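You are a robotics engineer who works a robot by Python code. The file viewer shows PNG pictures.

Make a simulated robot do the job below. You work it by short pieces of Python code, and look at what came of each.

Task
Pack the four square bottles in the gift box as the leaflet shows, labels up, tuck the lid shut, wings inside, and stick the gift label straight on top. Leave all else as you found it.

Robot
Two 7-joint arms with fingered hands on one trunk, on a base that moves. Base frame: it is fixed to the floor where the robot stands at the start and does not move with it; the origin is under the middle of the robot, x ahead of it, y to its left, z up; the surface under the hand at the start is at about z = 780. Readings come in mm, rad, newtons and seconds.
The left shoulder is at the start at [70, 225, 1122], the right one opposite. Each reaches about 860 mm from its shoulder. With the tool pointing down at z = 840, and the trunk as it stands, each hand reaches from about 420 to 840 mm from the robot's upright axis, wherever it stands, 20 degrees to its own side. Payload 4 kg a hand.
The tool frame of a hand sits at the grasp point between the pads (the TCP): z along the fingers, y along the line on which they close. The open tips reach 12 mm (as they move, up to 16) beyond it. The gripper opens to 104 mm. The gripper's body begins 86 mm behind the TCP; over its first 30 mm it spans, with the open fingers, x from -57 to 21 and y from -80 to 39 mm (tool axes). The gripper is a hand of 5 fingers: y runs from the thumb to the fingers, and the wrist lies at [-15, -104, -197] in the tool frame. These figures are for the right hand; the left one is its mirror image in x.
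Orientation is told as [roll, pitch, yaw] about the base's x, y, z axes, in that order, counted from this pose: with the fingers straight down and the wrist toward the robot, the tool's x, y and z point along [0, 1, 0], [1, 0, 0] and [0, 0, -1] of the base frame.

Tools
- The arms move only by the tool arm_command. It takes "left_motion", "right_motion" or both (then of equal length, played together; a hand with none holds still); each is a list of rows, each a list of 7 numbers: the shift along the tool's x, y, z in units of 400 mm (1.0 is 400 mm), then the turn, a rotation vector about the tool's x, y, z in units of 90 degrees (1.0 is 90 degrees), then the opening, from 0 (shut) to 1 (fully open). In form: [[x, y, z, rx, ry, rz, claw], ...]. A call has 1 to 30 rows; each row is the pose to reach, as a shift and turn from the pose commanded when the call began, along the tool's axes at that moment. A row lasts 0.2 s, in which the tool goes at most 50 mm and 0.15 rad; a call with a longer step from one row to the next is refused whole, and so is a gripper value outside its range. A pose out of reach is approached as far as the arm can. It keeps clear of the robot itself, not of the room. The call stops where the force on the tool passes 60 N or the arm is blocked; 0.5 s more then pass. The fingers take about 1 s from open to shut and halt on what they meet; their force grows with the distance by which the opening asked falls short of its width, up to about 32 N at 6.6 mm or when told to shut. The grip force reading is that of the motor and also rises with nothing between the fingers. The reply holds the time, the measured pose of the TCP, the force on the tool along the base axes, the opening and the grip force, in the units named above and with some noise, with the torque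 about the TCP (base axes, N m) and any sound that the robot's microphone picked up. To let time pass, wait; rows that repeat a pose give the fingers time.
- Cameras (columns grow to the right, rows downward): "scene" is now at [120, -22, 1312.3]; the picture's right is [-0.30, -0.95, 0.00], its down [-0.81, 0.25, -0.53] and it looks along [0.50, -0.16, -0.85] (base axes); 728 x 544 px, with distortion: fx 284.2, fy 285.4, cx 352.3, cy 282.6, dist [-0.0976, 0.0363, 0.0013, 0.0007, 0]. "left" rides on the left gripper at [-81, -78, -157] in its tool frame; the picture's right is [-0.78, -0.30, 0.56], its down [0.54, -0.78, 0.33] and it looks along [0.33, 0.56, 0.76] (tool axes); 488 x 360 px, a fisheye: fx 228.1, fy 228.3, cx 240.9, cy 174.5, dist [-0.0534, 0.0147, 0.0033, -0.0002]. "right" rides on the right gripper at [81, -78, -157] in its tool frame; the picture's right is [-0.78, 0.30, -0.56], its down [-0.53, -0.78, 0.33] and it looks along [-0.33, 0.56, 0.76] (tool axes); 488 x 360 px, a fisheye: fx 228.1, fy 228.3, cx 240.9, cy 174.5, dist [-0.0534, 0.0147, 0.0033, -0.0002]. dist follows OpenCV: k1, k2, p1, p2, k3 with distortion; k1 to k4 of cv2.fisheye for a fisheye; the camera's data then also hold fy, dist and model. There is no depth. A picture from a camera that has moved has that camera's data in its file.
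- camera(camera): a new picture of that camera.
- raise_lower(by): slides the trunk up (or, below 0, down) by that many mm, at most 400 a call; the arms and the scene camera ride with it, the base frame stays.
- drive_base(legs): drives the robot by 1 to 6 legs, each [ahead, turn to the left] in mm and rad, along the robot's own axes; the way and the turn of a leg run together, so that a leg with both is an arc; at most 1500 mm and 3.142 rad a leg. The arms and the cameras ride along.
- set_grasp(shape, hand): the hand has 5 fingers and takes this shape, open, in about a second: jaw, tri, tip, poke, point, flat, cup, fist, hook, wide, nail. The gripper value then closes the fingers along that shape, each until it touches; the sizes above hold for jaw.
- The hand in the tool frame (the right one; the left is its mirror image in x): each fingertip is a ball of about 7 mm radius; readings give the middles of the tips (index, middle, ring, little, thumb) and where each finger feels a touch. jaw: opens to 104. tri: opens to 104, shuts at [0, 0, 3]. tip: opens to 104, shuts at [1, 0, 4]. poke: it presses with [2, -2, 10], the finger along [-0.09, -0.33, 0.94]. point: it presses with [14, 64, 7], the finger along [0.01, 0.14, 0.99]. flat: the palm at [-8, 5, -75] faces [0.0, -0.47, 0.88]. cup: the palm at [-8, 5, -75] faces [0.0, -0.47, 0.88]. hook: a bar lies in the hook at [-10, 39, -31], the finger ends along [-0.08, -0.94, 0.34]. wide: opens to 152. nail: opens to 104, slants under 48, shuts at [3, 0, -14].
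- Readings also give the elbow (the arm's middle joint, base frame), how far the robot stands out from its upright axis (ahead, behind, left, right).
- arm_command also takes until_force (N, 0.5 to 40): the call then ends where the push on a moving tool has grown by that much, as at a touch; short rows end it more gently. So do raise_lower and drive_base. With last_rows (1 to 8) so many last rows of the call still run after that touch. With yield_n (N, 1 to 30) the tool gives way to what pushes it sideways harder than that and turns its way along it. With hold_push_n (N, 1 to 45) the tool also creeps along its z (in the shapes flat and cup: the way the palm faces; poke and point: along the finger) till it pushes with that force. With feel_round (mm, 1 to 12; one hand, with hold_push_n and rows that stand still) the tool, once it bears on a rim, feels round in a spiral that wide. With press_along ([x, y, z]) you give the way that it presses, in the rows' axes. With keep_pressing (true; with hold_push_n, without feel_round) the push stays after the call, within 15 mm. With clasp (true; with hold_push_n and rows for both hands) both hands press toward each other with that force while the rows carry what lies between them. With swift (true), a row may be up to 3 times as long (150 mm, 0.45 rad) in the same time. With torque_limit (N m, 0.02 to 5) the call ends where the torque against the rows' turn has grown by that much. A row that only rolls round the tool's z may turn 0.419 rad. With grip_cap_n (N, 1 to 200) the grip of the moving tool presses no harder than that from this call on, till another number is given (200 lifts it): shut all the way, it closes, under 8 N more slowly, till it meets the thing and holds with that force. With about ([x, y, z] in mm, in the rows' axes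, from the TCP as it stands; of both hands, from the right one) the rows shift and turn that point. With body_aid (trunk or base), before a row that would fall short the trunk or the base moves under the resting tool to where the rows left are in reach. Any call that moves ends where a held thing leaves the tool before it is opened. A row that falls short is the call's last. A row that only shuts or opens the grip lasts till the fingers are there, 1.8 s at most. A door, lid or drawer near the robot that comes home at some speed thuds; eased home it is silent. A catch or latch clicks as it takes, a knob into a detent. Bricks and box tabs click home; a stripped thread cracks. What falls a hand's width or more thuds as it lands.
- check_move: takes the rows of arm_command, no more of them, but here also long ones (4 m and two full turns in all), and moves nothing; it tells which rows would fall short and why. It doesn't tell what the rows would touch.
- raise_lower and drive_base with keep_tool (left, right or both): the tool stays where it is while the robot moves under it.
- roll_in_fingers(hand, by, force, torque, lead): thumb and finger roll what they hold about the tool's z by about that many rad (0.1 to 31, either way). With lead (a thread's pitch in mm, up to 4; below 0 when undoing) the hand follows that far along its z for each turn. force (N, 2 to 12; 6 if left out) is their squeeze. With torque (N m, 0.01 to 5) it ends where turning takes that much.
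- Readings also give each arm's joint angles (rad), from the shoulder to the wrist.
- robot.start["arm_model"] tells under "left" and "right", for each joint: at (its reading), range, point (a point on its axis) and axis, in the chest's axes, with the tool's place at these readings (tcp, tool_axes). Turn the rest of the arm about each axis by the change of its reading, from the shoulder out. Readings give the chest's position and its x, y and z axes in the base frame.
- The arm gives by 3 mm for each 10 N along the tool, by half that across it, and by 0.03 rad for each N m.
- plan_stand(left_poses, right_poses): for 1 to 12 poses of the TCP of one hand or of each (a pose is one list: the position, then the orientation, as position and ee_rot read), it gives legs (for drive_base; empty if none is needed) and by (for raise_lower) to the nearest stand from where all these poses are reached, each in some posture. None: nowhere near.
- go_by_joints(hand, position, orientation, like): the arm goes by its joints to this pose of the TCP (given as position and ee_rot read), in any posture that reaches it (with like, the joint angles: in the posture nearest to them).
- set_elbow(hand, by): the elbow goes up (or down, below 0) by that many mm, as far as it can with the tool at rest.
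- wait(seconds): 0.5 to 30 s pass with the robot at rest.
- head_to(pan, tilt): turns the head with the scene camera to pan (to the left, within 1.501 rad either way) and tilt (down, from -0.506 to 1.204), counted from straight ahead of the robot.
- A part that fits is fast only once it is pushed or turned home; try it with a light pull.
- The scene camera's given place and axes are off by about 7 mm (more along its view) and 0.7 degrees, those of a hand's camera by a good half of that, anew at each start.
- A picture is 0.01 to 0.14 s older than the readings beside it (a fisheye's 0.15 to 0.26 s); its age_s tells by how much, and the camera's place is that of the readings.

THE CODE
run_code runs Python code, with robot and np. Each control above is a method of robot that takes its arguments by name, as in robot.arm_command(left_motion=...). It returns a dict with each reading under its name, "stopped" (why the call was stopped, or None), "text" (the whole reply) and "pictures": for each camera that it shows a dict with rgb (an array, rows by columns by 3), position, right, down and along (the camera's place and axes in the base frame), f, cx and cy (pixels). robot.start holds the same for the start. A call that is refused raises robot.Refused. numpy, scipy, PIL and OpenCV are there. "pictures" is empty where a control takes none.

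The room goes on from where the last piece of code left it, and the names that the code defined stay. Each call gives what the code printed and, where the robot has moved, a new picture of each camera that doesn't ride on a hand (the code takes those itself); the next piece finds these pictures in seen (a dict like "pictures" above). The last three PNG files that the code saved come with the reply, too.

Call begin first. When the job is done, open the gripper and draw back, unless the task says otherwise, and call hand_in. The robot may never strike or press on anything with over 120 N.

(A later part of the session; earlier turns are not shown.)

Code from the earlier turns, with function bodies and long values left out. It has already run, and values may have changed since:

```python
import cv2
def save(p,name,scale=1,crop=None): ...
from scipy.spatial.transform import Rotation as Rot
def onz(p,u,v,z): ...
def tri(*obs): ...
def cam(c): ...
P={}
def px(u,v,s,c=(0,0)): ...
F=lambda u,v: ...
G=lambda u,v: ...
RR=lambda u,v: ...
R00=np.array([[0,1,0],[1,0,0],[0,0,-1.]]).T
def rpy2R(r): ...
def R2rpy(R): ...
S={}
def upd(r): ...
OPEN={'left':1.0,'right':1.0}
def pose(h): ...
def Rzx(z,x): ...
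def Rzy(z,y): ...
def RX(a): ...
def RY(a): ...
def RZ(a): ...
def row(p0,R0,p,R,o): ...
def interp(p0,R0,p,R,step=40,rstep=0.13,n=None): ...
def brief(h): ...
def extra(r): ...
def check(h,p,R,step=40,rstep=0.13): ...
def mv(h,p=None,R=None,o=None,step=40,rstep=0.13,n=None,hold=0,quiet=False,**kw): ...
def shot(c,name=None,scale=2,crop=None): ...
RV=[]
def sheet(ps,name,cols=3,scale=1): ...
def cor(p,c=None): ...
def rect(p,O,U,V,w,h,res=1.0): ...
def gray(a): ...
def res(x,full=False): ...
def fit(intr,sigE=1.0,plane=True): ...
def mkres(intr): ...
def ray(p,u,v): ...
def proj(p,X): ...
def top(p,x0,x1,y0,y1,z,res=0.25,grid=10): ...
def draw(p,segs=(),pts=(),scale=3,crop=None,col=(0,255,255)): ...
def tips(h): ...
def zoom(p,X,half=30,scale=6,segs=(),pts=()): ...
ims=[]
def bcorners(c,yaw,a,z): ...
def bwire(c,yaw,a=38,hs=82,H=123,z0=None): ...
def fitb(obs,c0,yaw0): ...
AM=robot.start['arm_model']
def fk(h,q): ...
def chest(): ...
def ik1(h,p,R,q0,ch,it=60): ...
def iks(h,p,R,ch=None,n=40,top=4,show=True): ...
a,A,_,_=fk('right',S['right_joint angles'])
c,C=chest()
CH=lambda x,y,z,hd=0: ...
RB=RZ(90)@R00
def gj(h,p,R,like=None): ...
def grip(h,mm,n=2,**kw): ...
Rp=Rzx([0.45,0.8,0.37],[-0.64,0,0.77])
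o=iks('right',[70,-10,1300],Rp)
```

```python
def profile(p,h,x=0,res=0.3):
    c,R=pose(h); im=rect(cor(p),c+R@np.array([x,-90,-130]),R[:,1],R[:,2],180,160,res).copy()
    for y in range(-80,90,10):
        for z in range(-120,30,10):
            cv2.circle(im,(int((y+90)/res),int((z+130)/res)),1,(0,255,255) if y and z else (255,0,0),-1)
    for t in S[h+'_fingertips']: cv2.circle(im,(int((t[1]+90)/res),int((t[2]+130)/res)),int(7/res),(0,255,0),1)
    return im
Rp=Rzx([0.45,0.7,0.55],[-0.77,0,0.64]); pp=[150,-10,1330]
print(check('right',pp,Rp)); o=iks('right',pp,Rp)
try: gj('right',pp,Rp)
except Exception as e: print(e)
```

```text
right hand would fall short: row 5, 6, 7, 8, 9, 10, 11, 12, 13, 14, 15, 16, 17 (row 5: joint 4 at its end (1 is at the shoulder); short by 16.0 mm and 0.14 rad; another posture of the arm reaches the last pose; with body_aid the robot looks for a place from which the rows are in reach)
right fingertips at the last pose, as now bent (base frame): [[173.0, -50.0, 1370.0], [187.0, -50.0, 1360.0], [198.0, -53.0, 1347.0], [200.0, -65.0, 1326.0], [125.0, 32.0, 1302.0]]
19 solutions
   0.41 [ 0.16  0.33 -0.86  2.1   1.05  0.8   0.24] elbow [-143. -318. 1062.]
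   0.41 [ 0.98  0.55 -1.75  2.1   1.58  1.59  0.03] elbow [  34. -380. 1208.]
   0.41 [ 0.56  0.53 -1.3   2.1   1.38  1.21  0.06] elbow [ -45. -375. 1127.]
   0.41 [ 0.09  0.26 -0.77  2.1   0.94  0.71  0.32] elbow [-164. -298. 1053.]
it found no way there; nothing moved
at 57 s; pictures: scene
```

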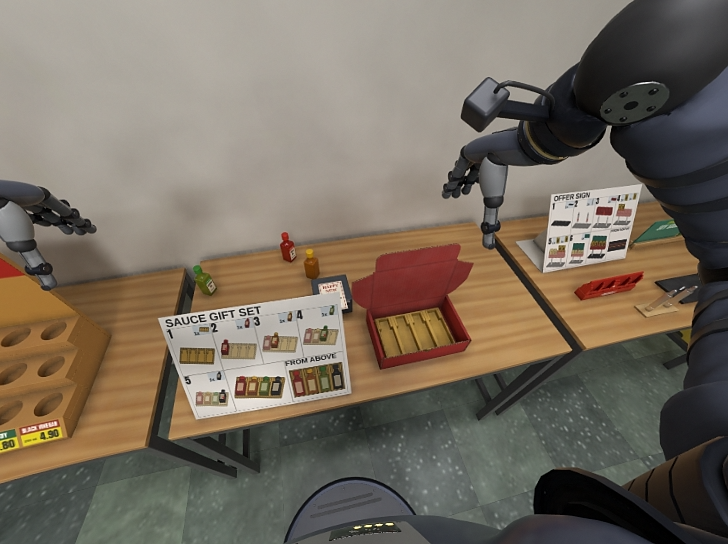

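```python
pp=[150,-120,1260]
o=iks('right',pp,RB,top=6)
lk=[x for x in o if x[1][5]>0][0][1]
gj('right',pp,RB,like=lk)
upd(robot.head_to(pan=-0.3,tilt=0.75))
ims=[]
for sh in ('jaw','tri','tip'):
    upd(robot.set_grasp(shape=sh,hand='right'))
    grip('right',38); ims.append(profile(shot('scene'),'right'))
    grip('right',60); ims.append(profile(shot('scene'),'right'))
sheet([ims[i] for i in (0,2,4,1,3,5)],'prof.png',3)
```

```text
13 solutions
   0.34 [ 1.48  0.91 -1.18  1.99 -1.19  1.31  2.66] elbow [   9. -475. 1361.]
   0.31 [ 1.05  0.67 -0.6   1.99  1.7  -1.7  -0.38] elbow [  33. -421. 1256.]
   0.3 [ 1.05  0.66 -0.59  1.99  1.69 -1.71 -0.38] elbow [  33. -419. 1254.]
   0.24 [-0.79  2.32  0.87  1.99  2.52 -0.83 -0.89] elbow [ -29. -456. 1530.]
   0.19 [ 2.42  0.77 -2.38  1.99 -0.52  0.79  2.16] elbow [ -34. -445. 1549.]
   0.16 [-0.99  2.24  1.13  1.99 -0.83  0.94  2.41] elbow [ -19. -474. 1485.]
right pos [150.8, -119.9, 1259.5] rpy [-0.002, 0.001, 1.571] F [-0.3, 0.1, -0.2] gap 103.7 grip 0.1 stop None
  q [1.456, 0.906, -1.145, 1.99, -1.204, 1.33, 2.667] elbow [8.7, -472.6, 1354.7]
  >> right joints allow a turn about the tool's z of: [0.175, -5.76]
right pos [150.9, -119.8, 1259.3] rpy [-0.002, 0.001, 1.571] F [0.0, -0.7, 0.2] gap 38.3 grip 0.1 stop None
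  tips [[5.0, 26.1, 4.1], [-11.4, 25.6, 3.0], [-26.4, 27.7, -0.3], [-42.2, 29.2, -12.3], [-0.2, -25.9, 2.8]]
  >> right joints allow a turn about the tool's z of: [0.175, -5.76]
right pos [150.9, -119.8, 1259.3] rpy [-0.002, 0.001, 1.571] F [0.1, -0.3, -0.7] gap 59.3 grip 0.1 stop None
  tips [[6.3, 36.9, 3.8], [-11.3, 37.3, 2.3], [-25.9, 36.6, -0.1], [-42.4, 40.3, -12.2], [0.3, -39.0, 2.7]]
  >> right joints allow a turn about the tool's z of: [0.175, -5.76]
right pos [150.9, -119.8, 1259.3] rpy [-0.002, 0.001, 1.571] F [0.9, -0.5, -0.5] gap 39.0 grip 0.0 stop None
  tips [[7.6, 25.5, 3.4], [-8.8, 26.4, 2.8], [-24.7, -6.6, -55.3], [-35.7, -8.4, -62.0], [0.4, -25.8, 3.4]]
  >> right joints allow a turn about the tool's z of: [0.175, -5.76]
right pos [150.9, -119.8, 1259.3] rpy [-0.002, 0.001, 1.571] F [-0.1, -0.5, -0.3] gap 57.6 grip 0.1 stop None
  tips [[8.1, 36.8, 4.2], [-9.6, 36.9, 4.2], [-24.7, -6.6, -55.3], [-35.8, -8.4, -62.3], [0.3, -38.2, 3.1]]
  >> right joints allow a turn about the tool's z of: [0.175, -5.76]
right pos [150.9, -119.8, 1259.3] rpy [-0.002, 0.001, 1.571] F [0.2, -0.6, -0.7] gap 38.1 grip 0.0 stop None
  tips [[-0.5, 25.7, 4.2], [-8.9, -2.5, -46.7], [-24.7, -6.6, -55.3], [-37.2, -8.0, -61.6], [-0.2, -26.5, 4.1]]
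  >> right joints allow a turn about the tool's z of: [0.175, -5.76]
right pos [150.9, -119.8, 1259.3] rpy [-0.001, 0.001, 1.571] F [-0.4, -0.4, -0.8] gap 61.1 grip 0.1 stop None
  tips [[0.1, 37.1, 4.1], [-8.9, -2.5, -46.7], [-24.7, -6.6, -55.3], [-37.2, -8.0, -61.6], [0.6, -38.1, 3.9]]
at 76 s; pictures: scene, prof.png
```

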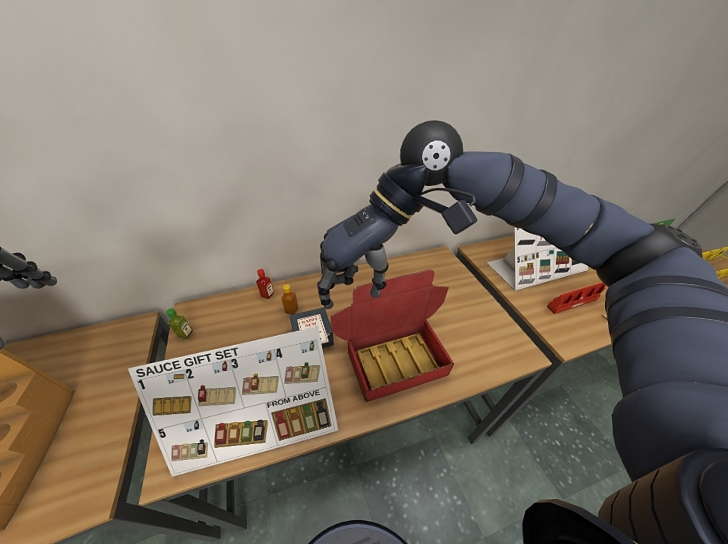

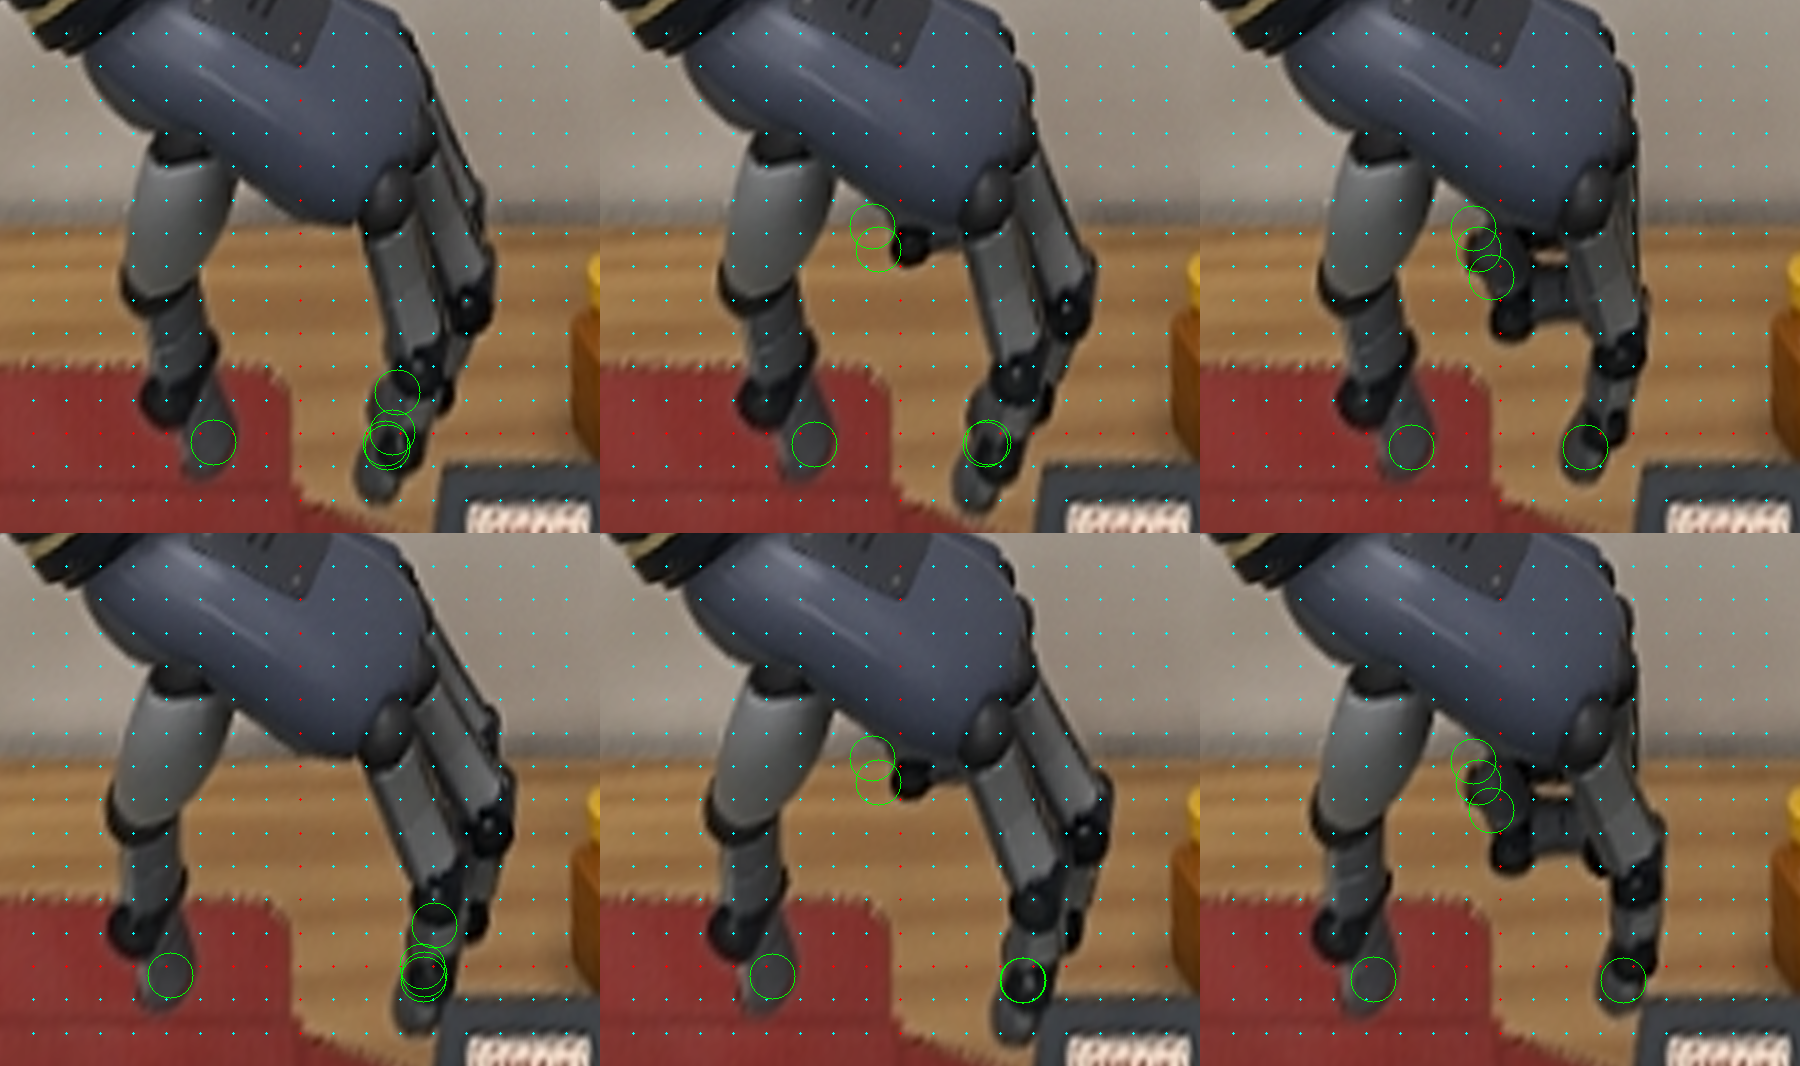

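```python
print('stand top corner',tri((P['a'],*px(193,91,1.5)),(RV[3],*px(266,466-432,1.2))))
print('stand foot',onz(P['k'],111,331,780),onz(P['k'],67,440,780))
def dbox(X,lo,hi): return np.linalg.norm(np.maximum(np.maximum(np.array(lo)-X,X-np.array(hi)),0),axis=1)
def dleaf(X):
    o=np.array([135,-80,780.]); v=np.array([155,0,252.]); L=np.linalg.norm(v); v/=L; n=np.array([-v[2],0,v[0]])
    Y=np.stack([(X-o)@v,X[:,1]-o[1],(X-o)@n],1); return dbox(Y,[0,0,-3],[L,435,3])
OBST={'lid':lambda X:np.minimum(dbox(X,[346,-428,850],[354,-180,1076]),dbox(X,[346,-484,850],[354,-120,1000])),'leaf':dleaf,'leaffoot':lambda X:dbox(X,[135,-78,780],[322,352,784]),
 'disp':lambda X:dbox(X,[361,-132,780],[503,-12,857]),'table':lambda X:dbox(X,[101,-780,700],[768,416,780]),'tableR':lambda X:dbox(X,[101,-2000,700],[768,-810,790]),
 'wall':lambda X:772-X[:,0],'box':lambda X:dbox(X,[180,-438,780],[350,-168,850]),'stand':lambda X:dbox(X,[100,560,780],[600,1100,1300]),'sign':lambda X:dbox(X,[420,-1400,780],[700,-860,1100])}
def spheres(h,p,R,pts=None):
    s=1 if h=='right' else -1
    H=[([0,-35,0],14),([0,35,0],14),([0,-40,-40],18),([-10,42,-30],20),([-35,35,-40],20),([-17,10,-85],42),([-15,-30,-110],42),([-15,-65,-145],42),([-15,-104,-197],52),([81,-78,-157],30),([45,-85,-170],20)]
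    X=[p+R@(np.array(c)*[s,1,1]) for c,r in H]; r=[r for c,r in H]; nm=['thumb','fing','thumb2','fing2','fing3','palm','palm2','cuff','wrist','cam','boom']
    if pts is not None:
        for t in np.linspace(0,1,7): X.append(pts[1]+(pts[3]-pts[1])*t); r.append(65); nm.append('upper')
        for t in np.linspace(0,1,7): X.append(pts[3]+(pts[5]-pts[3])*t); r.append(58-10*t); nm.append('fore')
    return np.array(X),np.array(r,float),nm
def clear(h,p=None,R=None,pts=None,dz=0,thr=60,skip=()):
    if p is None:
        p,R=pose(h); c,C=chest(); pts=fk(h,S[h+'_joint angles'])[2]@C.T+c
    X,r,nm=spheres(h,p,R,pts); X=X+[0,0,dz]; out={}
    for k,f in OBST.items():
        if k in skip: continue
        d=f(X)-r; i=d.argmin()
        if d[i]<thr: out[k]=(nm[i],round(d[i]))
    return out
for yaw in (25,0):
  for z in (1200,1280):
    print('red',yaw,z); o=iks('right',[694,56,893],RZ(yaw)@R00,CH(0,0,z),show=False,n=60)
    for m,q,pt in [x for x in o if x[1][5]>0][:5]: print('  ',round(m,2),q.round(2),pt[3].round(),clear('right',np.array([694,56,893]),RZ(yaw)@R00,pt))
```

```text
stand top corner (array([ 465.737,  664.947, 1184.837]), [2.1, 2.1])
stand foot [480.51  675.794 780.   ] [151.482 674.172 780.   ]
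red 25 1200
   0.44 [ 1.5   0.04 -1.85  0.93 -1.84  0.74 -2.48] [ 399. -219. 1171.] {'lid': ('upper', 35), 'wall': ('fing3', 11)}
   0.35 [ 1.24  0.04 -1.29  0.93 -2.27  0.98 -2.65] [ 384. -220. 1098.] {'lid': ('upper', -27), 'wall': ('fing3', 11)}
   0.15 [ 1.73 -0.1  -2.41  0.93 -1.29  0.46 -2.48] [ 395. -179. 1236.] {'wall': ('fing3', 11)}
   0.12 [ 1.74 -0.11 -2.45  0.93 -1.24  0.44 -2.5 ] [ 394. -175. 1239.] {'wall': ('fing3', 11)}
   0.08 [ 1.01 -0.1  -0.72  0.93 -2.72  1.16 -2.92] [ 355. -177. 1039.] {'lid': ('upper', -62), 'leaf': ('upper', 47), 'wall': ('fing3', 11)}
red 25 1280
   0.35 [ 1.4  -0.05 -2.03  0.75 -1.76  0.56 -2.5 ] [ 392. -190. 1215.] {'wall': ('fing3', 11)}
   0.29 [ 1.12 -0.03 -1.29  0.75 -2.34  0.82 -2.71] [ 369. -197. 1143.] {'lid': ('upper', 4), 'wall': ('fing3', 11)}
   0.14 [ 1.52 -0.14 -2.42  0.75 -1.35  0.4  -2.51] [ 393. -164. 1249.] {'wall': ('fing3', 11)}
   0.08 [ 1.54 -0.16 -2.49  0.75 -1.26  0.38 -2.53] [ 393. -159. 1253.] {'wall': ('fing3', 11)}
   0.04 [ 0.94 -0.14 -0.73  0.75 -2.75  0.95 -2.96] [ 341. -165. 1101.] {'lid': ('upper', -35), 'leaf': ('upper', 56), 'wall': ('fing3', 11)}
red 0 1200
   0.37 [ 1.31 -0.03 -1.46  0.9  -2.41  1.14 -2.07] [ 388. -194. 1117.] {'lid': ('upper', -11), 'wall': ('fing2', 16)}
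   0.35 [ 1.51 -0.05 -1.89  0.9  -2.05  0.97 -1.92] [ 397. -189. 1174.] {'lid': ('upper', 37), 'wall': ('fing2', 16)}
   0.35 [ 1.25 -0.04 -1.33  0.9  -2.52  1.18 -2.13] [ 383. -192. 1101.] {'lid': ('upper', -27), 'wall': ('fing2', 16)}
   0.02 [ 1.08 -0.12 -0.95  0.9  -2.84  1.27 -2.31] [ 363. -169. 1058.] {'lid': ('upper', -51), 'leaf': ('upper', 48), 'wall': ('fing2', 16)}
   0.02 [ 1.76 -0.24 -2.55  0.9  -1.41  0.64 -1.85] [ 385. -134. 1244.] {'wall': ('fing2', 16)}
red 0 1280
   0.3 [ 1.19 -0.1  -1.5   0.71 -2.48  0.98 -2.07] [ 373. -171. 1161.] {'lid': ('upper', 23), 'wall': ('fing2', 16)}
   0.3 [ 1.18 -0.11 -1.45  0.71 -2.51  0.99 -2.09] [ 372. -170. 1157.] {'lid': ('upper', 18), 'wall': ('fing2', 16)}
   0.26 [ 1.39 -0.14 -2.04  0.72 -2.02  0.81 -1.9 ] [ 387. -160. 1214.] {'wall': ('fing2', 16)}
   0.02 [ 1.03 -0.15 -1.05  0.71 -2.84  1.06 -2.26] [ 353. -157. 1123.] {'lid': ('upper', -13), 'wall': ('fing2', 16)}
   0.02 [ 1.54 -0.27 -2.55  0.71 -1.54  0.61 -1.84] [ 384. -126. 1253.] {'wall': ('fing2', 16)}
at 76 s; pictures: none, as the robot has not moved
```

```python
OBST['stand']=lambda X:np.minimum(dbox(X,[150,660,780],[490,1100,1000]),dbox(X,[450,660,780],[490,1100,1190]))
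def survey(h,p,R,ch,sgn,n=5,skip=('wall',)):
    o=iks(h,p,R,ch,show=False,n=50)
    for m,q,pt in [x for x in o if x[1][5]*sgn>0][:n]: print('  ',round(m,2),q.round(2),pt[3].round(),clear(h,np.array(p,float),R,pt,skip=skip))
for nm,p,yaw in (('red',[694,56,893],-20),('orange',[586,-23,893],-60),('green',[592,358,893],0)):
    print(nm); survey('left',p,RZ(yaw)@R00,CH(0,0,1220),-1,3)
for hd in (-55,-70):
  for yaw in (-70,-110,40):
    print('place',hd,yaw); survey('left',[185,-540,893],RZ(yaw)@R00,CH(-250,0,1220,hd),-1,3)
```

```text
red
   0.69 [ 1.1   0.29 -1.12  1.15  0.77 -1.04  0.45] [ 360.  301. 1081.] {'leaf': ('upper', 9)}
   0.65 [ 1.03  0.25 -0.98  1.15  0.68 -1.09  0.39] [ 353.  291. 1062.] {'leaf': ('upper', -7)}
   0.31 [ 0.78 -0.09 -0.26  1.15  0.16 -1.28 -0.05] [ 315.  190. 1001.] {'leaf': ('upper', -52)}
orange
   0.74 [ 1.08  0.34 -1.22  1.39  1.15 -1.   -0.11] [ 353.  317. 1076.] {'leaf': ('upper', 4)}
   0.7 [ 0.99  0.3  -1.08  1.4   1.07 -1.09 -0.16] [ 343.  307. 1053.] {'leaf': ('upper', -17)}
   0.67 [ 0.94  0.27 -0.99  1.39  1.01 -1.14 -0.2 ] [ 336.  298. 1039.] {'leaf': ('upper', -29)}
green
   0.85 [ 0.79  1.05 -0.92  1.66  0.86 -0.99  0.6 ] [ 206.  503. 1103.] {}
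   0.85 [ 0.88  1.08 -1.05  1.66  0.88 -0.95  0.64] [ 209.  507. 1119.] {}
   0.56 [ 0.41  0.42  0.06  1.66  0.42 -1.44 -0.02] [209. 360. 952.] {'leaf': ('fore', -49)}
place -55 -70
   0.66 [ 1.09  0.26 -1.12  1.16  0.68 -1.09  0.58] [ 195. -128. 1077.] {'leaf': ('upper', 47)}
   0.61 [ 1.    0.21 -0.95  1.16  0.57 -1.15  0.49] [ 179. -128. 1055.] {'leaf': ('upper', 49)}
   0.35 [ 1.66  0.2  -2.22  1.16  1.31 -0.57  1.02] [ 203. -167. 1239.] {}
place -55 -110
   0.68 [ 1.24  0.28 -1.31  0.89  1.5  -0.9  -0.48] [ 209. -138. 1120.] {}
   0.66 [ 1.49  0.27 -1.9   0.89  2.07 -0.66 -0.56] [ 215. -152. 1186.] {}
   0.65 [ 1.17  0.25 -1.14  0.89  1.36 -0.98 -0.49] [ 201. -138. 1102.] {'leaf': ('upper', 60)}
place -55 40
place -70 -70
   0.87 [ 0.99  0.68 -1.08  1.48  0.69 -1.13  0.76] [ 246. -137. 1082.] {'lid': ('upper', 44), 'leaf': ('upper', 20)}
   0.86 [ 0.97  0.67 -1.05  1.48  0.68 -1.14  0.75] [ 244. -137. 1078.] {'lid': ('upper', 46), 'leaf': ('upper', 19)}
   0.65 [ 1.53  0.71 -1.91  1.48  0.95 -0.81  1.12] [ 264. -165. 1203.] {}
place -70 -110
   1.13 [ 1.13  0.74 -1.24  1.28  1.41 -0.87 -0.26] [ 261. -139. 1117.] {'lid': ('upper', 38), 'leaf': ('upper', 40)}
   1.11 [ 1.26  0.76 -1.46  1.28  1.53 -0.77 -0.25] [ 268. -143. 1145.] {'lid': ('upper', 45)}
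   1.09 [ 1.09  0.72 -1.16  1.28  1.37 -0.91 -0.27] [ 258. -138. 1107.] {'lid': ('upper', 38), 'leaf': ('upper', 33)}
place -70 40
   0.16 [ 1.13 -0.24  0.29  0.5  -0.97 -1.85  1.9 ] [  19. -294. 1099.] {}
   0.14 [ 1.13 -0.26  0.37  0.5  -1.06 -1.83  1.89] [  14. -296. 1101.] {}
   0.11 [ 1.12 -0.18  0.06  0.5  -0.73 -1.89  1.94] [  32. -291. 1095.] {}
at 76 s; pictures: none, as the robot has not moved
```

```python
upd(robot.set_grasp(shape='tri',hand='right')); upd(robot.set_grasp(shape='tri',hand='left')); OPEN['right']=1; OPEN['left']=1
gj('right',[230,-450,1290],R00,like=AM['right']['at'])
def drive(legs,**kw):
    r=upd(robot.drive_base(legs=legs,**kw)); extra(r); print('base',S['robot x, y, heading'],S['chest position'],r['stopped']); return r
def trunk(z,**kw):
    r=upd(robot.raise_lower(by=float(z-S['chest position'][2]),**kw)); extra(r); print('chest',S['chest position'],r['stopped']); return r
drive([[275,0]])
upd(robot.head_to(pan=0,tilt=0.9))
a=shot('right','r.png'); b=shot('left','l.png')
print(clear('left',thr=150),clear('right',thr=150))
```

```text
right pos [230.1, -450.5, 1290.0] rpy [-0.002, 0.0, 0.001] F [-0.3, -0.5, -0.1] gap 101.6 grip 0.1 stop None
  q [0.824, 1.302, -0.3, 1.808, -1.857, 1.525, -2.834] elbow [-125.8, -543.3, 1323.7]
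base [-0.6, 0.2, -0.002] [1.1, -0.4, 1371.9] None
{} {}
at 87 s; pictures: scene, r.png, l.png
```

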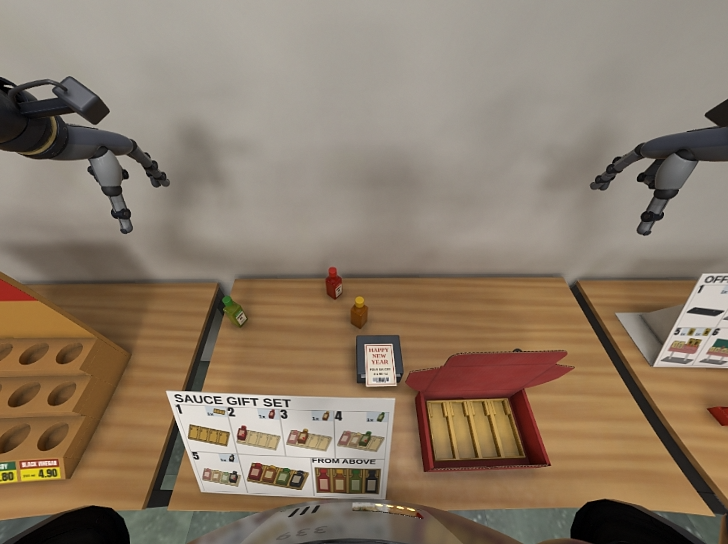

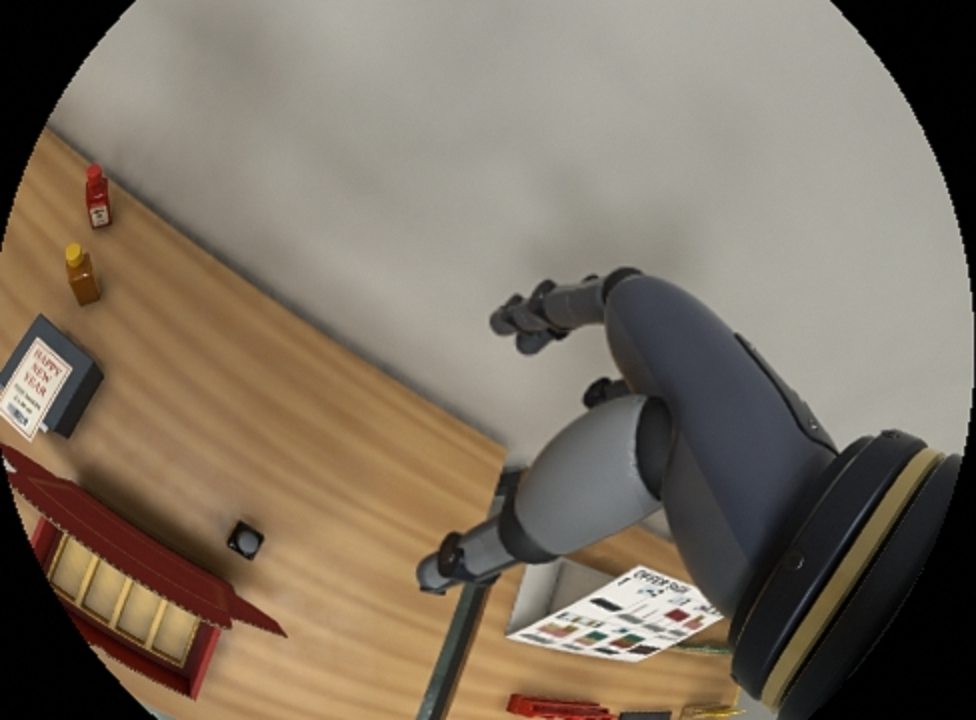

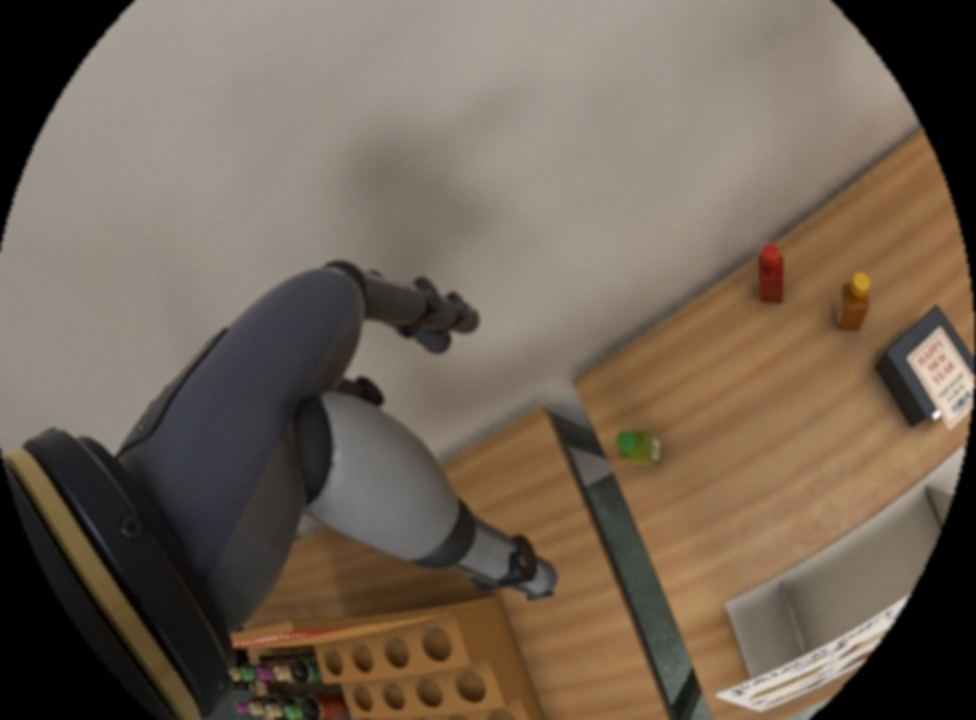

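```python
def st(h,dz=0,thr=80): print('  q',S[h+'_joint angles'],'elbow',S[h+'_elbow'],'chest z',S['chest position'][2],clear(h,dz=dz,thr=thr))
def elbow(h,by):
    r=upd(robot.set_elbow(hand=h,by=by)); extra(r); st(h)
Rr=RZ(-20)@R00
grip('left',62)
mv('left',[640,120,1150],Rr); st('left')
mv('left',[690,56,1060],Rr); st('left'); st('left',-167)
a=shot('left','l.png')
```

```text
>> left joints allow a turn about the tool's z of: [3.142, -2.618]
left pos [505.7, 332.9, 1299.4] rpy [0.002, 0.002, -0.001] F [0.4, -0.1, -0.9] gap 62.1 grip 0.0 stop None
  tips [[-9.2, 38.4, 4.0], [9.0, 38.7, 3.5], [24.9, -6.5, -55.0], [35.9, -8.4, -61.3], [0.4, -38.3, 3.2]]
  >> left joints allow a turn about the tool's z of: [1.745, -2.269]
left pos [637.2, 118.8, 1147.6] rpy [0.002, -0.001, -0.352] F [-0.2, 0.4, -0.5] gap 62.1 grip 0.0 stop None
  q [1.147, 0.539, -1.018, 1.564, 0.881, -1.304, 0.503] elbow [336.2, 381.5, 1261.8] chest z 1371.2 {'wall': ('fing3', 70)}
  >> left joints allow a turn about the tool's z of: [1.047, -1.396]
left pos [692.5, 58.1, 1064.5] rpy [0.002, -0.001, -0.352] F [0.4, 0.3, 0.2] gap 62.1 grip 0.0 stop None
  q [1.108, 0.281, -1.084, 1.161, 0.768, -1.089, 0.431] elbow [357.9, 303.2, 1236.2] chest z 1371.2 {'wall': ('fing3', 15)}
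  q [1.108, 0.281, -1.084, 1.161, 0.768, -1.089, 0.431] elbow [357.9, 303.2, 1236.2] chest z 1371.2 {'leaf': ('upper', -3), 'wall': ('fing3', 15)}
at 93 s; pictures: scene, l.png
```

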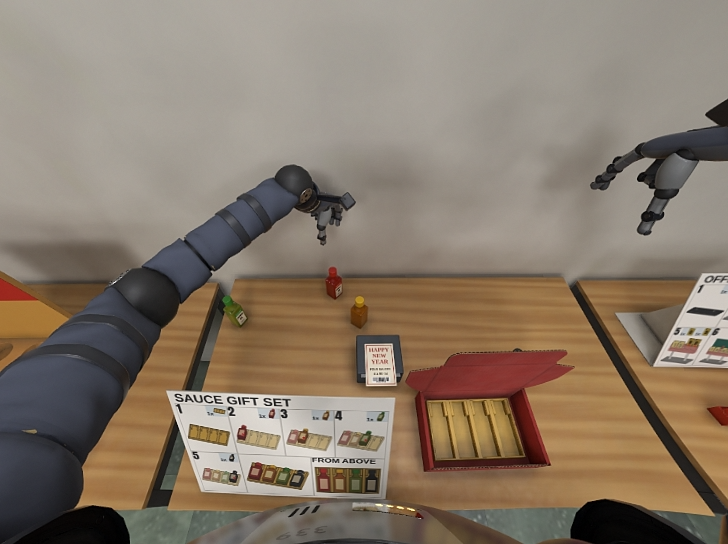

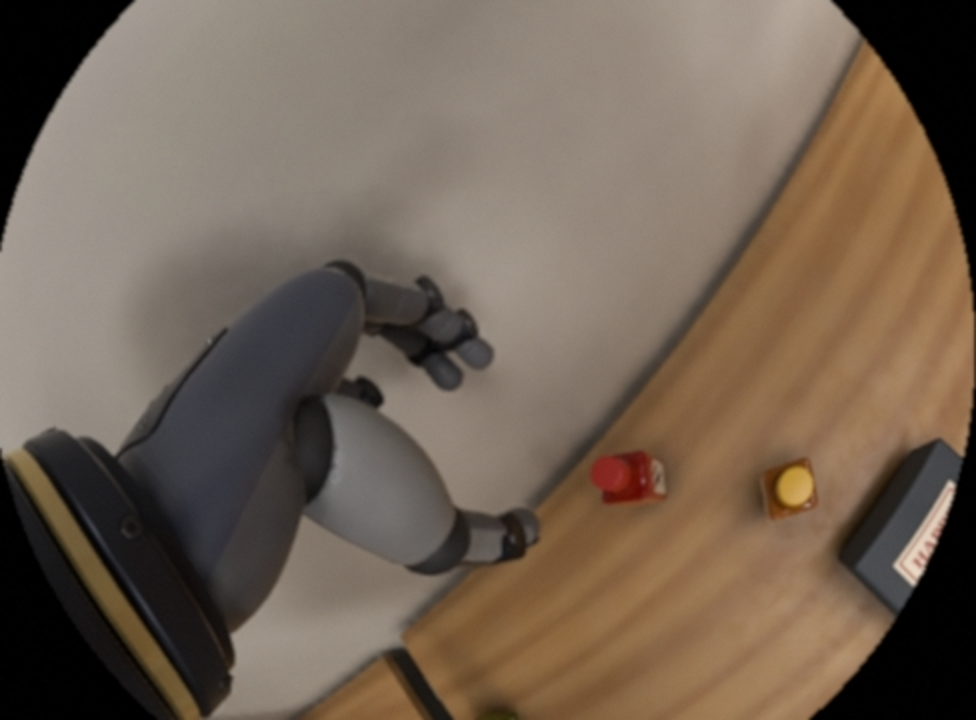

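```python
elbow('left',80); st('left',-167)
mv('left',[694,56,1030],Rr); st('left',-137)
trunk(S['chest position'][2]-85); st('left')
a=shot('left'); brief('left')
sheet([zoom(a,[694,56,880],60,6,segs=bwire((694,55.6),50.6,37,80,122),pts=tips('left')),zoom(a,[586,-23,880],60,6,segs=bwire((586,-23.4),54,37,80,122))],'z.png',2)
```

```text
q [1.421, 0.34, -1.665, 1.164, 1.107, -0.833, 0.665] elbow [378.4, 318.9, 1319.8] chest z 1368.8 {'wall': ('fing3', 14)}
  q [1.421, 0.34, -1.665, 1.164, 1.107, -0.833, 0.665] elbow [378.4, 318.9, 1319.8] chest z 1368.8 {'leaf': ('upper', 69), 'wall': ('fing3', 14)}
  >> left joints allow a turn about the tool's z of: [0.873, -1.396]
left pos [692.7, 57.0, 1028.5] rpy [-0.002, 0.006, -0.343] F [-0.2, -0.8, 1.2] gap 62.1 grip 0.0 stop None
  q [1.367, 0.314, -1.684, 1.103, 1.086, -0.78, 0.667] elbow [377.9, 311.9, 1303.3] chest z 1371.0 {'wall': ('fing3', 14)}
chest [-3.3, 0.8, 1284.1] None
  q [1.374, 0.314, -1.691, 1.107, 1.091, -0.778, 0.672] elbow [378.5, 308.5, 1220.5] chest z 1284.1 {'wall': ('fing3', 14)}
left pos [692.8, 56.8, 944.9] rpy [-0.002, 0.005, -0.343] F [-0.5, -0.2, 0.1] gap 62.1 grip 0.0 stop None
at 96 s; pictures: scene, z.png
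```

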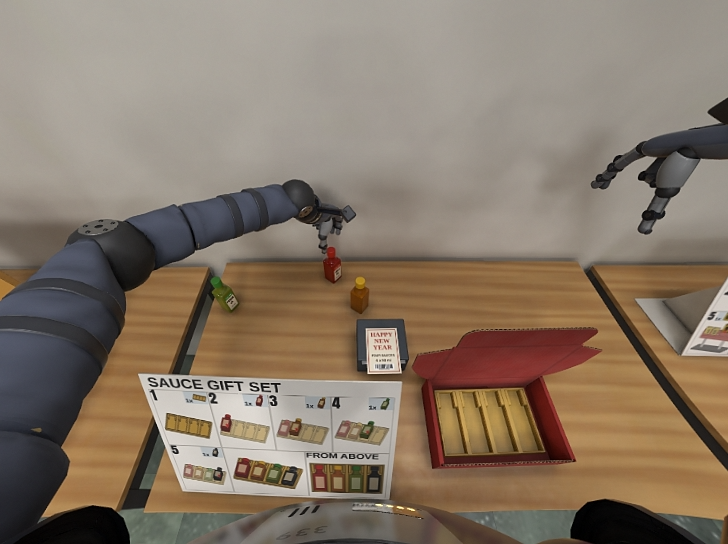

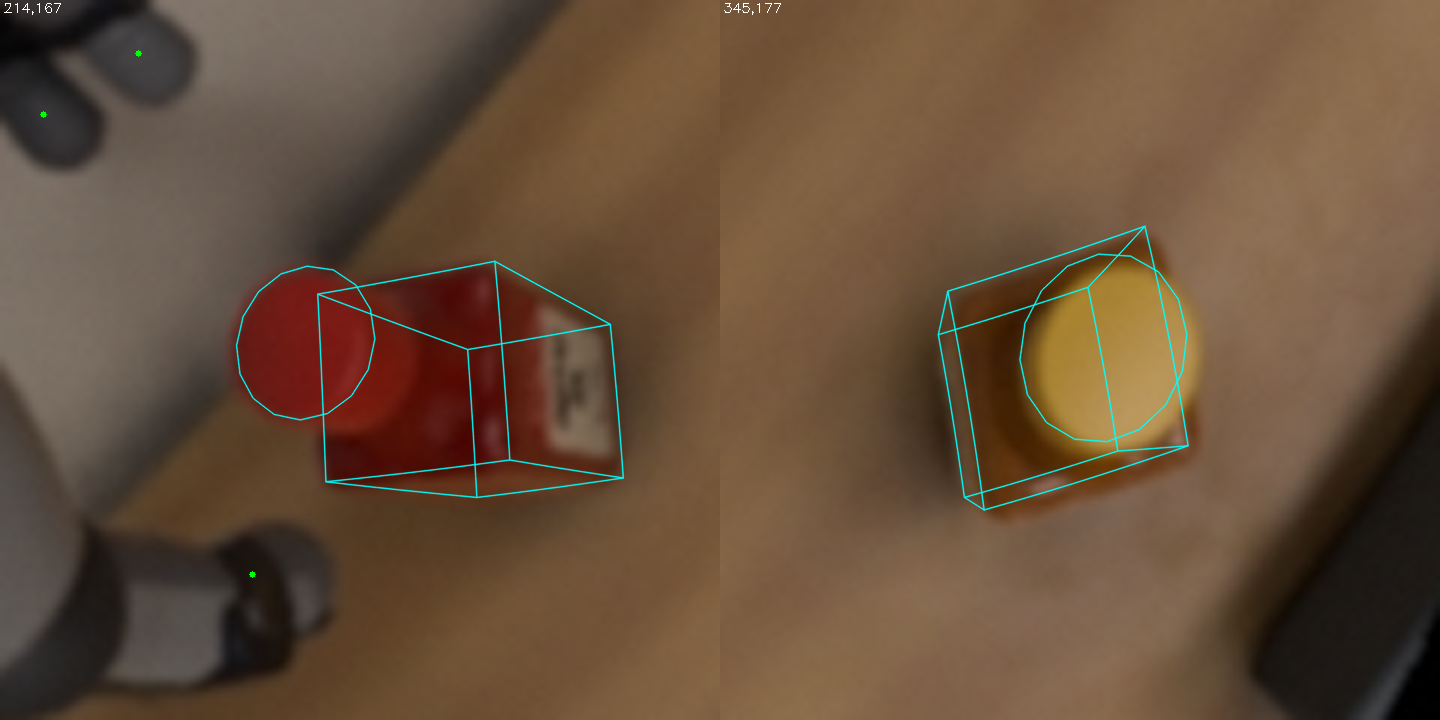

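```python
mv('left',[694,55.6,940],Rr,step=10)
trunk(S['chest position'][2]-(S['left_position'][2]-896),until_force=6); brief('left'); st('left')
mv('left',[694,55.6,896],Rr,step=10)
a=shot('left')
grip('left',34); grip('left',0,n=3,grip_cap_n=14)
b=shot('left')
print(S['text'])
sheet([zoom(p,[694,56,880],70,5,segs=bwire((694,55.6),50.6,37,80,123),pts=tips('left')) for p in (a,b)],'z.png',2)
```

```text
>> left joints allow a turn about the tool's z of: [0.873, -1.396]
left pos [694.3, 57.2, 939.3] rpy [0.002, 0.0, -0.353] F [0.4, -0.7, -0.5] gap 62.1 grip 0.1 stop None
chest [-2.0, 1.2, 1241.1] None
left pos [693.8, 56.5, 896.6] rpy [0.002, -0.002, -0.351] F [-0.7, 0.7, -0.6] gap 62.1 grip 0.0 stop None
  q [1.363, 0.311, -1.693, 1.096, 1.079, -0.759, 0.667] elbow [378.3, 309.3, 1174.3] chest z 1241.1 {'wall': ('fing3', 13)}
  >> left joints allow a turn about the tool's z of: [0.873, -1.396]
left pos [693.6, 56.2, 894.5] rpy [0.002, 0.0, -0.351] F [0.1, 0.1, 0.4] gap 62.1 grip 0.0 stop None
  >> left joints allow a turn about the tool's z of: [0.873, -1.396]
left pos [693.8, 55.9, 894.7] rpy [0.002, 0.0, -0.351] F [0.1, 0.4, 0.5] gap 34.4 grip 0.0 stop None
  tips [[-8.5, 24.3, 3.6], [8.6, 23.9, 4.1], [25.1, -7.0, -55.6], [35.9, -8.4, -61.3], [0.3, -25.0, 3.1]]
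  >> left_touch: [[-5.7, 8.4, 3.6], [6.1, 10.4, 4.3], -, -, [-0.2, -13.4, 2.7]]
  >> left joints allow a turn about the tool's z of: [0.873, -1.396]
left pos [694.0, 56.0, 894.6] rpy [0.002, -0.002, -0.351] F [1.4, -0.2, 0.4] gap 18.0 grip 9.7 stop None
  tips [[-8.1, 13.3, 3.6], [8.6, 15.2, 4.1], [24.3, -7.6, -60.0], [37.0, -7.4, -65.4], [-0.1, -17.9, 3.7]]
time: 103.7
left_position: [694.0, 56.0, 894.6]
left_ee_rot: [0.002, -0.002, -0.351]
left_wrist_force: [1.4, -0.2, 0.4]
left_mean force: [0.11, -0.07, 0.3]
left_wrist_torque: [0.01, 0.0, 0.02]
left_finger_gap: 18.0
left_gripper_force: 9.7
left_shape: tri
left_fingertips: [[-8.1, 13.3, 3.6], [8.6, 15.2, 4.1], [24.3, -7.6, -60.0], [37.0, -7.4, -65.4], [-0.1, -17.9, 3.7]]
left_touch: [[-5.7, 8.4, 3.6], [6.1, 10.4, 4.3], -, -, [-0.2, -13.4, 2.7]]
left_joint angles: [1.36, 0.307, -1.693, 1.093, 1.079, -0.757, 0.665]
left_elbow: [380.0, 309.2, 1171.6]
right_position: [507.0, -448.0, 1161.7]
right_ee_rot: [-0.002, 0.0, 0.001]
right_wrist_force: [0.4, 1.3, 0.7]
right_mean force: [0.05, -0.07, -0.11]
right_wrist_torque: [0.04, 0.0, -0.01]
right_finger_gap: 101.6
right_gripper_force: 0.1
right_shape: tri
right_fingertips: [[9.2, 57.3, 2.9], [-8.6, 59.4, 3.8], [-24.7, -6.6, -55.3], [-37.2, -8.0, -61.6], [0.2, -59.1, 0.9]]
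right_joint angles: [0.838, 1.304, -0.312, 1.806, -1.854, 1.525, -2.831]
right_elbow: [150.0, -539.9, 1195.2]
left joints allow a turn about the tool's z of: [0.873, -1.396]
trunk travel left (down, up): [-738.0, 202.0]
robot x, y, heading: [-0.7, 0.2, -0.002]
stands out: [754.0, 270.0, 378.0, 612.0]
chest position: [-1.7, 1.2, 1241.1]
chest axes: [[1.0, 0.0042, -0.0003], [-0.0042, 1.0, 0.0002], [0.0003, -0.0002, 1.0]]
head pan, tilt: [0.0, 0.901]
at 104 s; pictures: scene, z.png
```

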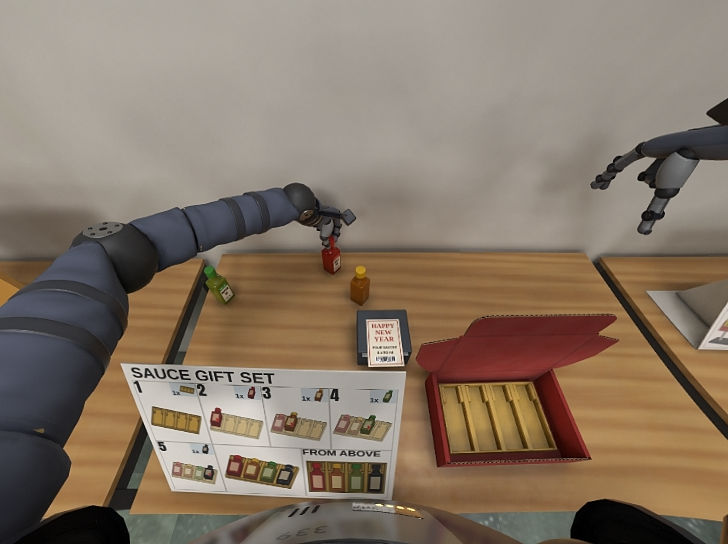

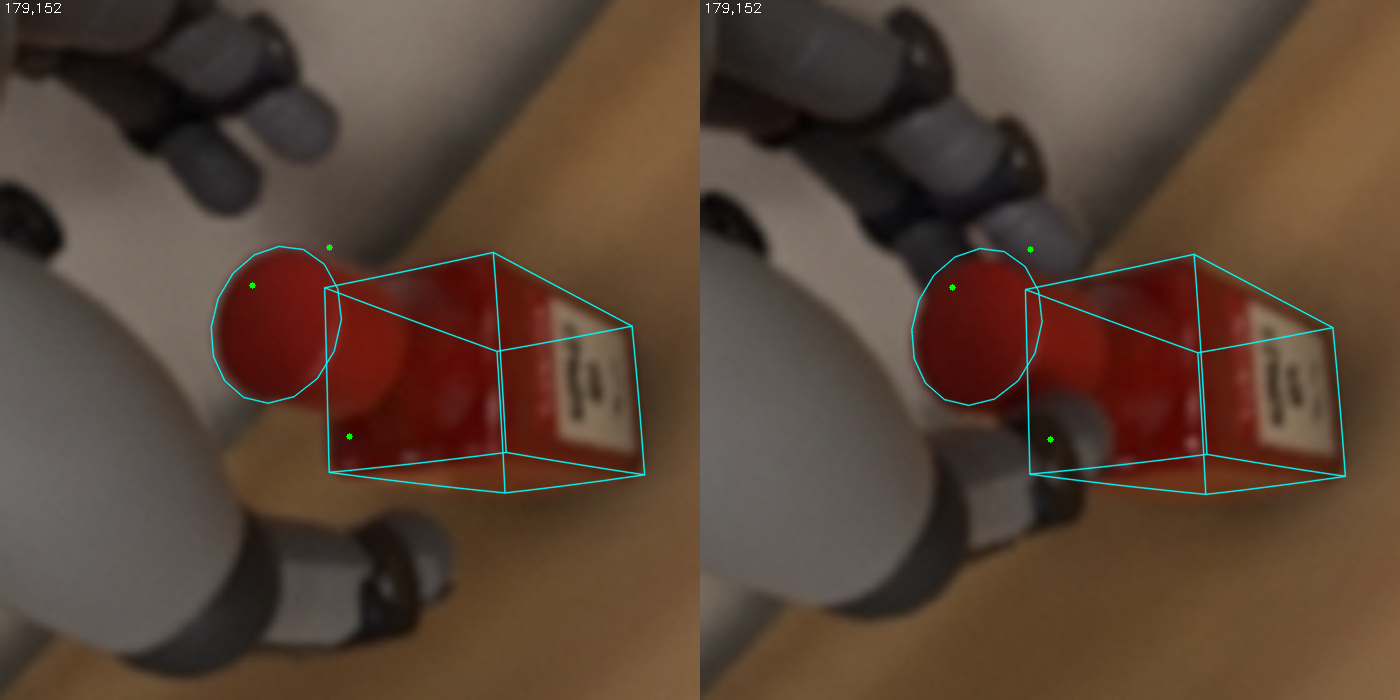

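```python
def extra(r):
    known=('time:','left_','right_','trunk travel','robot x','stands out','chest ','head pan','left joints allow','right joints allow')
    for ln in r['text'].split('\n'):
        if not ln.startswith(known) or 'touch' in ln: print('  >>',ln)
def wait(s=0.7):
    r=upd(robot.wait(seconds=s)); extra(r); print('meanF L',S.get('left_mean force',S['left_wrist_force']),'R',S.get('right_mean force',S['right_wrist_force'])); return r
mv('left',[694,56,915],Rr,step=6); wait(1); brief('left')
a=shot('left')
p,R=pose('left')
sheet([zoom(a,p-[0,0,15],70,5,segs=bwire(p,50.6,37,80,123,z0=p[2]-114.6),pts=tips('left'))],'z.png',1)
```

```text
>> left_touch: [[-5.7, 9.0, 3.6], [5.2, 9.5, 3.3], -, -, [-0.2, -13.0, 3.2]]
left pos [694.8, 54.2, 918.0] rpy [-0.006, -0.004, -0.351] F [-0.1, 0.5, -2.1] gap 17.2 grip 14.0 stop None
  >> left_touch: [[-6.0, 9.6, 4.6], [6.0, 9.5, 4.6], -, -, [-1.0, -13.6, 2.9]]
meanF L [-0.31, 0.17, -1.74] R [-0.12, -0.31, -0.03]
left pos [694.8, 54.4, 917.5] rpy [-0.006, -0.002, -0.351] F [-0.5, 0.1, -2.0] gap 17.2 grip 14.0 stop None
at 106 s; pictures: scene, z.png
```

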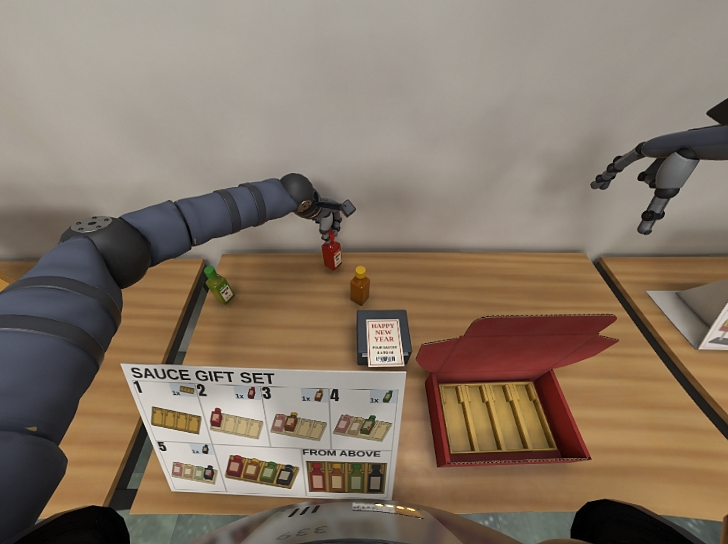

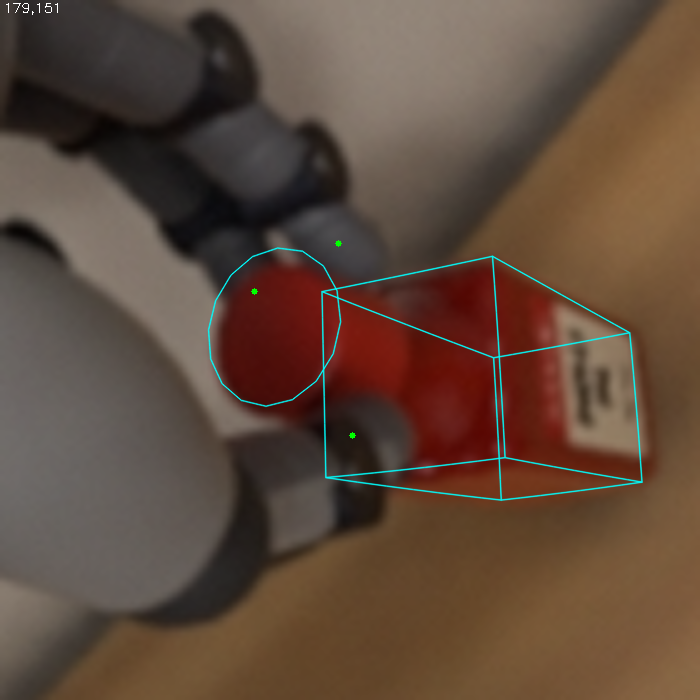

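```python
mv('left',[680,56,960],Rr,step=15)
trunk(1420)
mv('left',[630,40,1250],Rr,step=25); st('left')
drive([[-250,0],[0,-0.96]])
brief('left'); st('left'); st('right')
upd(robot.head_to(pan=0.2,tilt=0.95))
a=shot('left','l.png')
```

```text
>> left_touch: [[-6.8, 9.0, 4.1], [5.5, 10.0, 3.6], -, -, [-1.2, -12.6, 3.0]]
left pos [679.0, 56.6, 957.9] rpy [-0.001, 0.007, -0.35] F [0.8, 0.4, -1.5] gap 17.2 grip 13.5 stop None
  >> left_touch: [[-6.3, 9.4, 3.4], [6.7, 10.3, 4.1], -, -, [1.0, -13.2, 3.4]]
chest [-0.5, 0.0, 1420.7] None
  >> left_touch: [[-5.3, 9.6, 3.9], [7.4, 9.6, 3.9], -, -, [0.4, -13.3, 2.5]]
left pos [628.2, 40.4, 1250.0] rpy [0.002, -0.001, -0.347] F [-0.1, -0.2, -1.3] gap 16.8 grip 14.2 stop None
  q [1.632, 0.454, -1.587, 1.539, 1.157, -1.121, 0.843] elbow [371.0, 352.1, 1442.8] chest z 1423.8 {'wall': ('fing3', 79)}
  >> left_touch: [[-6.0, 9.1, 4.5], [6.3, 10.0, 3.6], -, -, [-0.2, -12.5, 3.0]]
base [-254.6, -0.4, -0.947] [-252.4, -1.4, 1422.9] None
left pos [146.7, -491.3, 1250.3] rpy [0.003, -0.002, -1.295] F [0.2, -0.1, -2.5] gap 16.8 grip 14.2 stop None
  q [1.632, 0.454, -1.585, 1.541, 1.154, -1.121, 0.843] elbow [251.4, -98.9, 1446.6] chest z 1422.9 {}
  q [0.822, 1.311, -0.309, 1.812, -1.852, 1.513, -2.829] elbow [-606.7, -437.6, 1374.8] chest z 1422.9 {}
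at 118 s; pictures: scene, l.png
```

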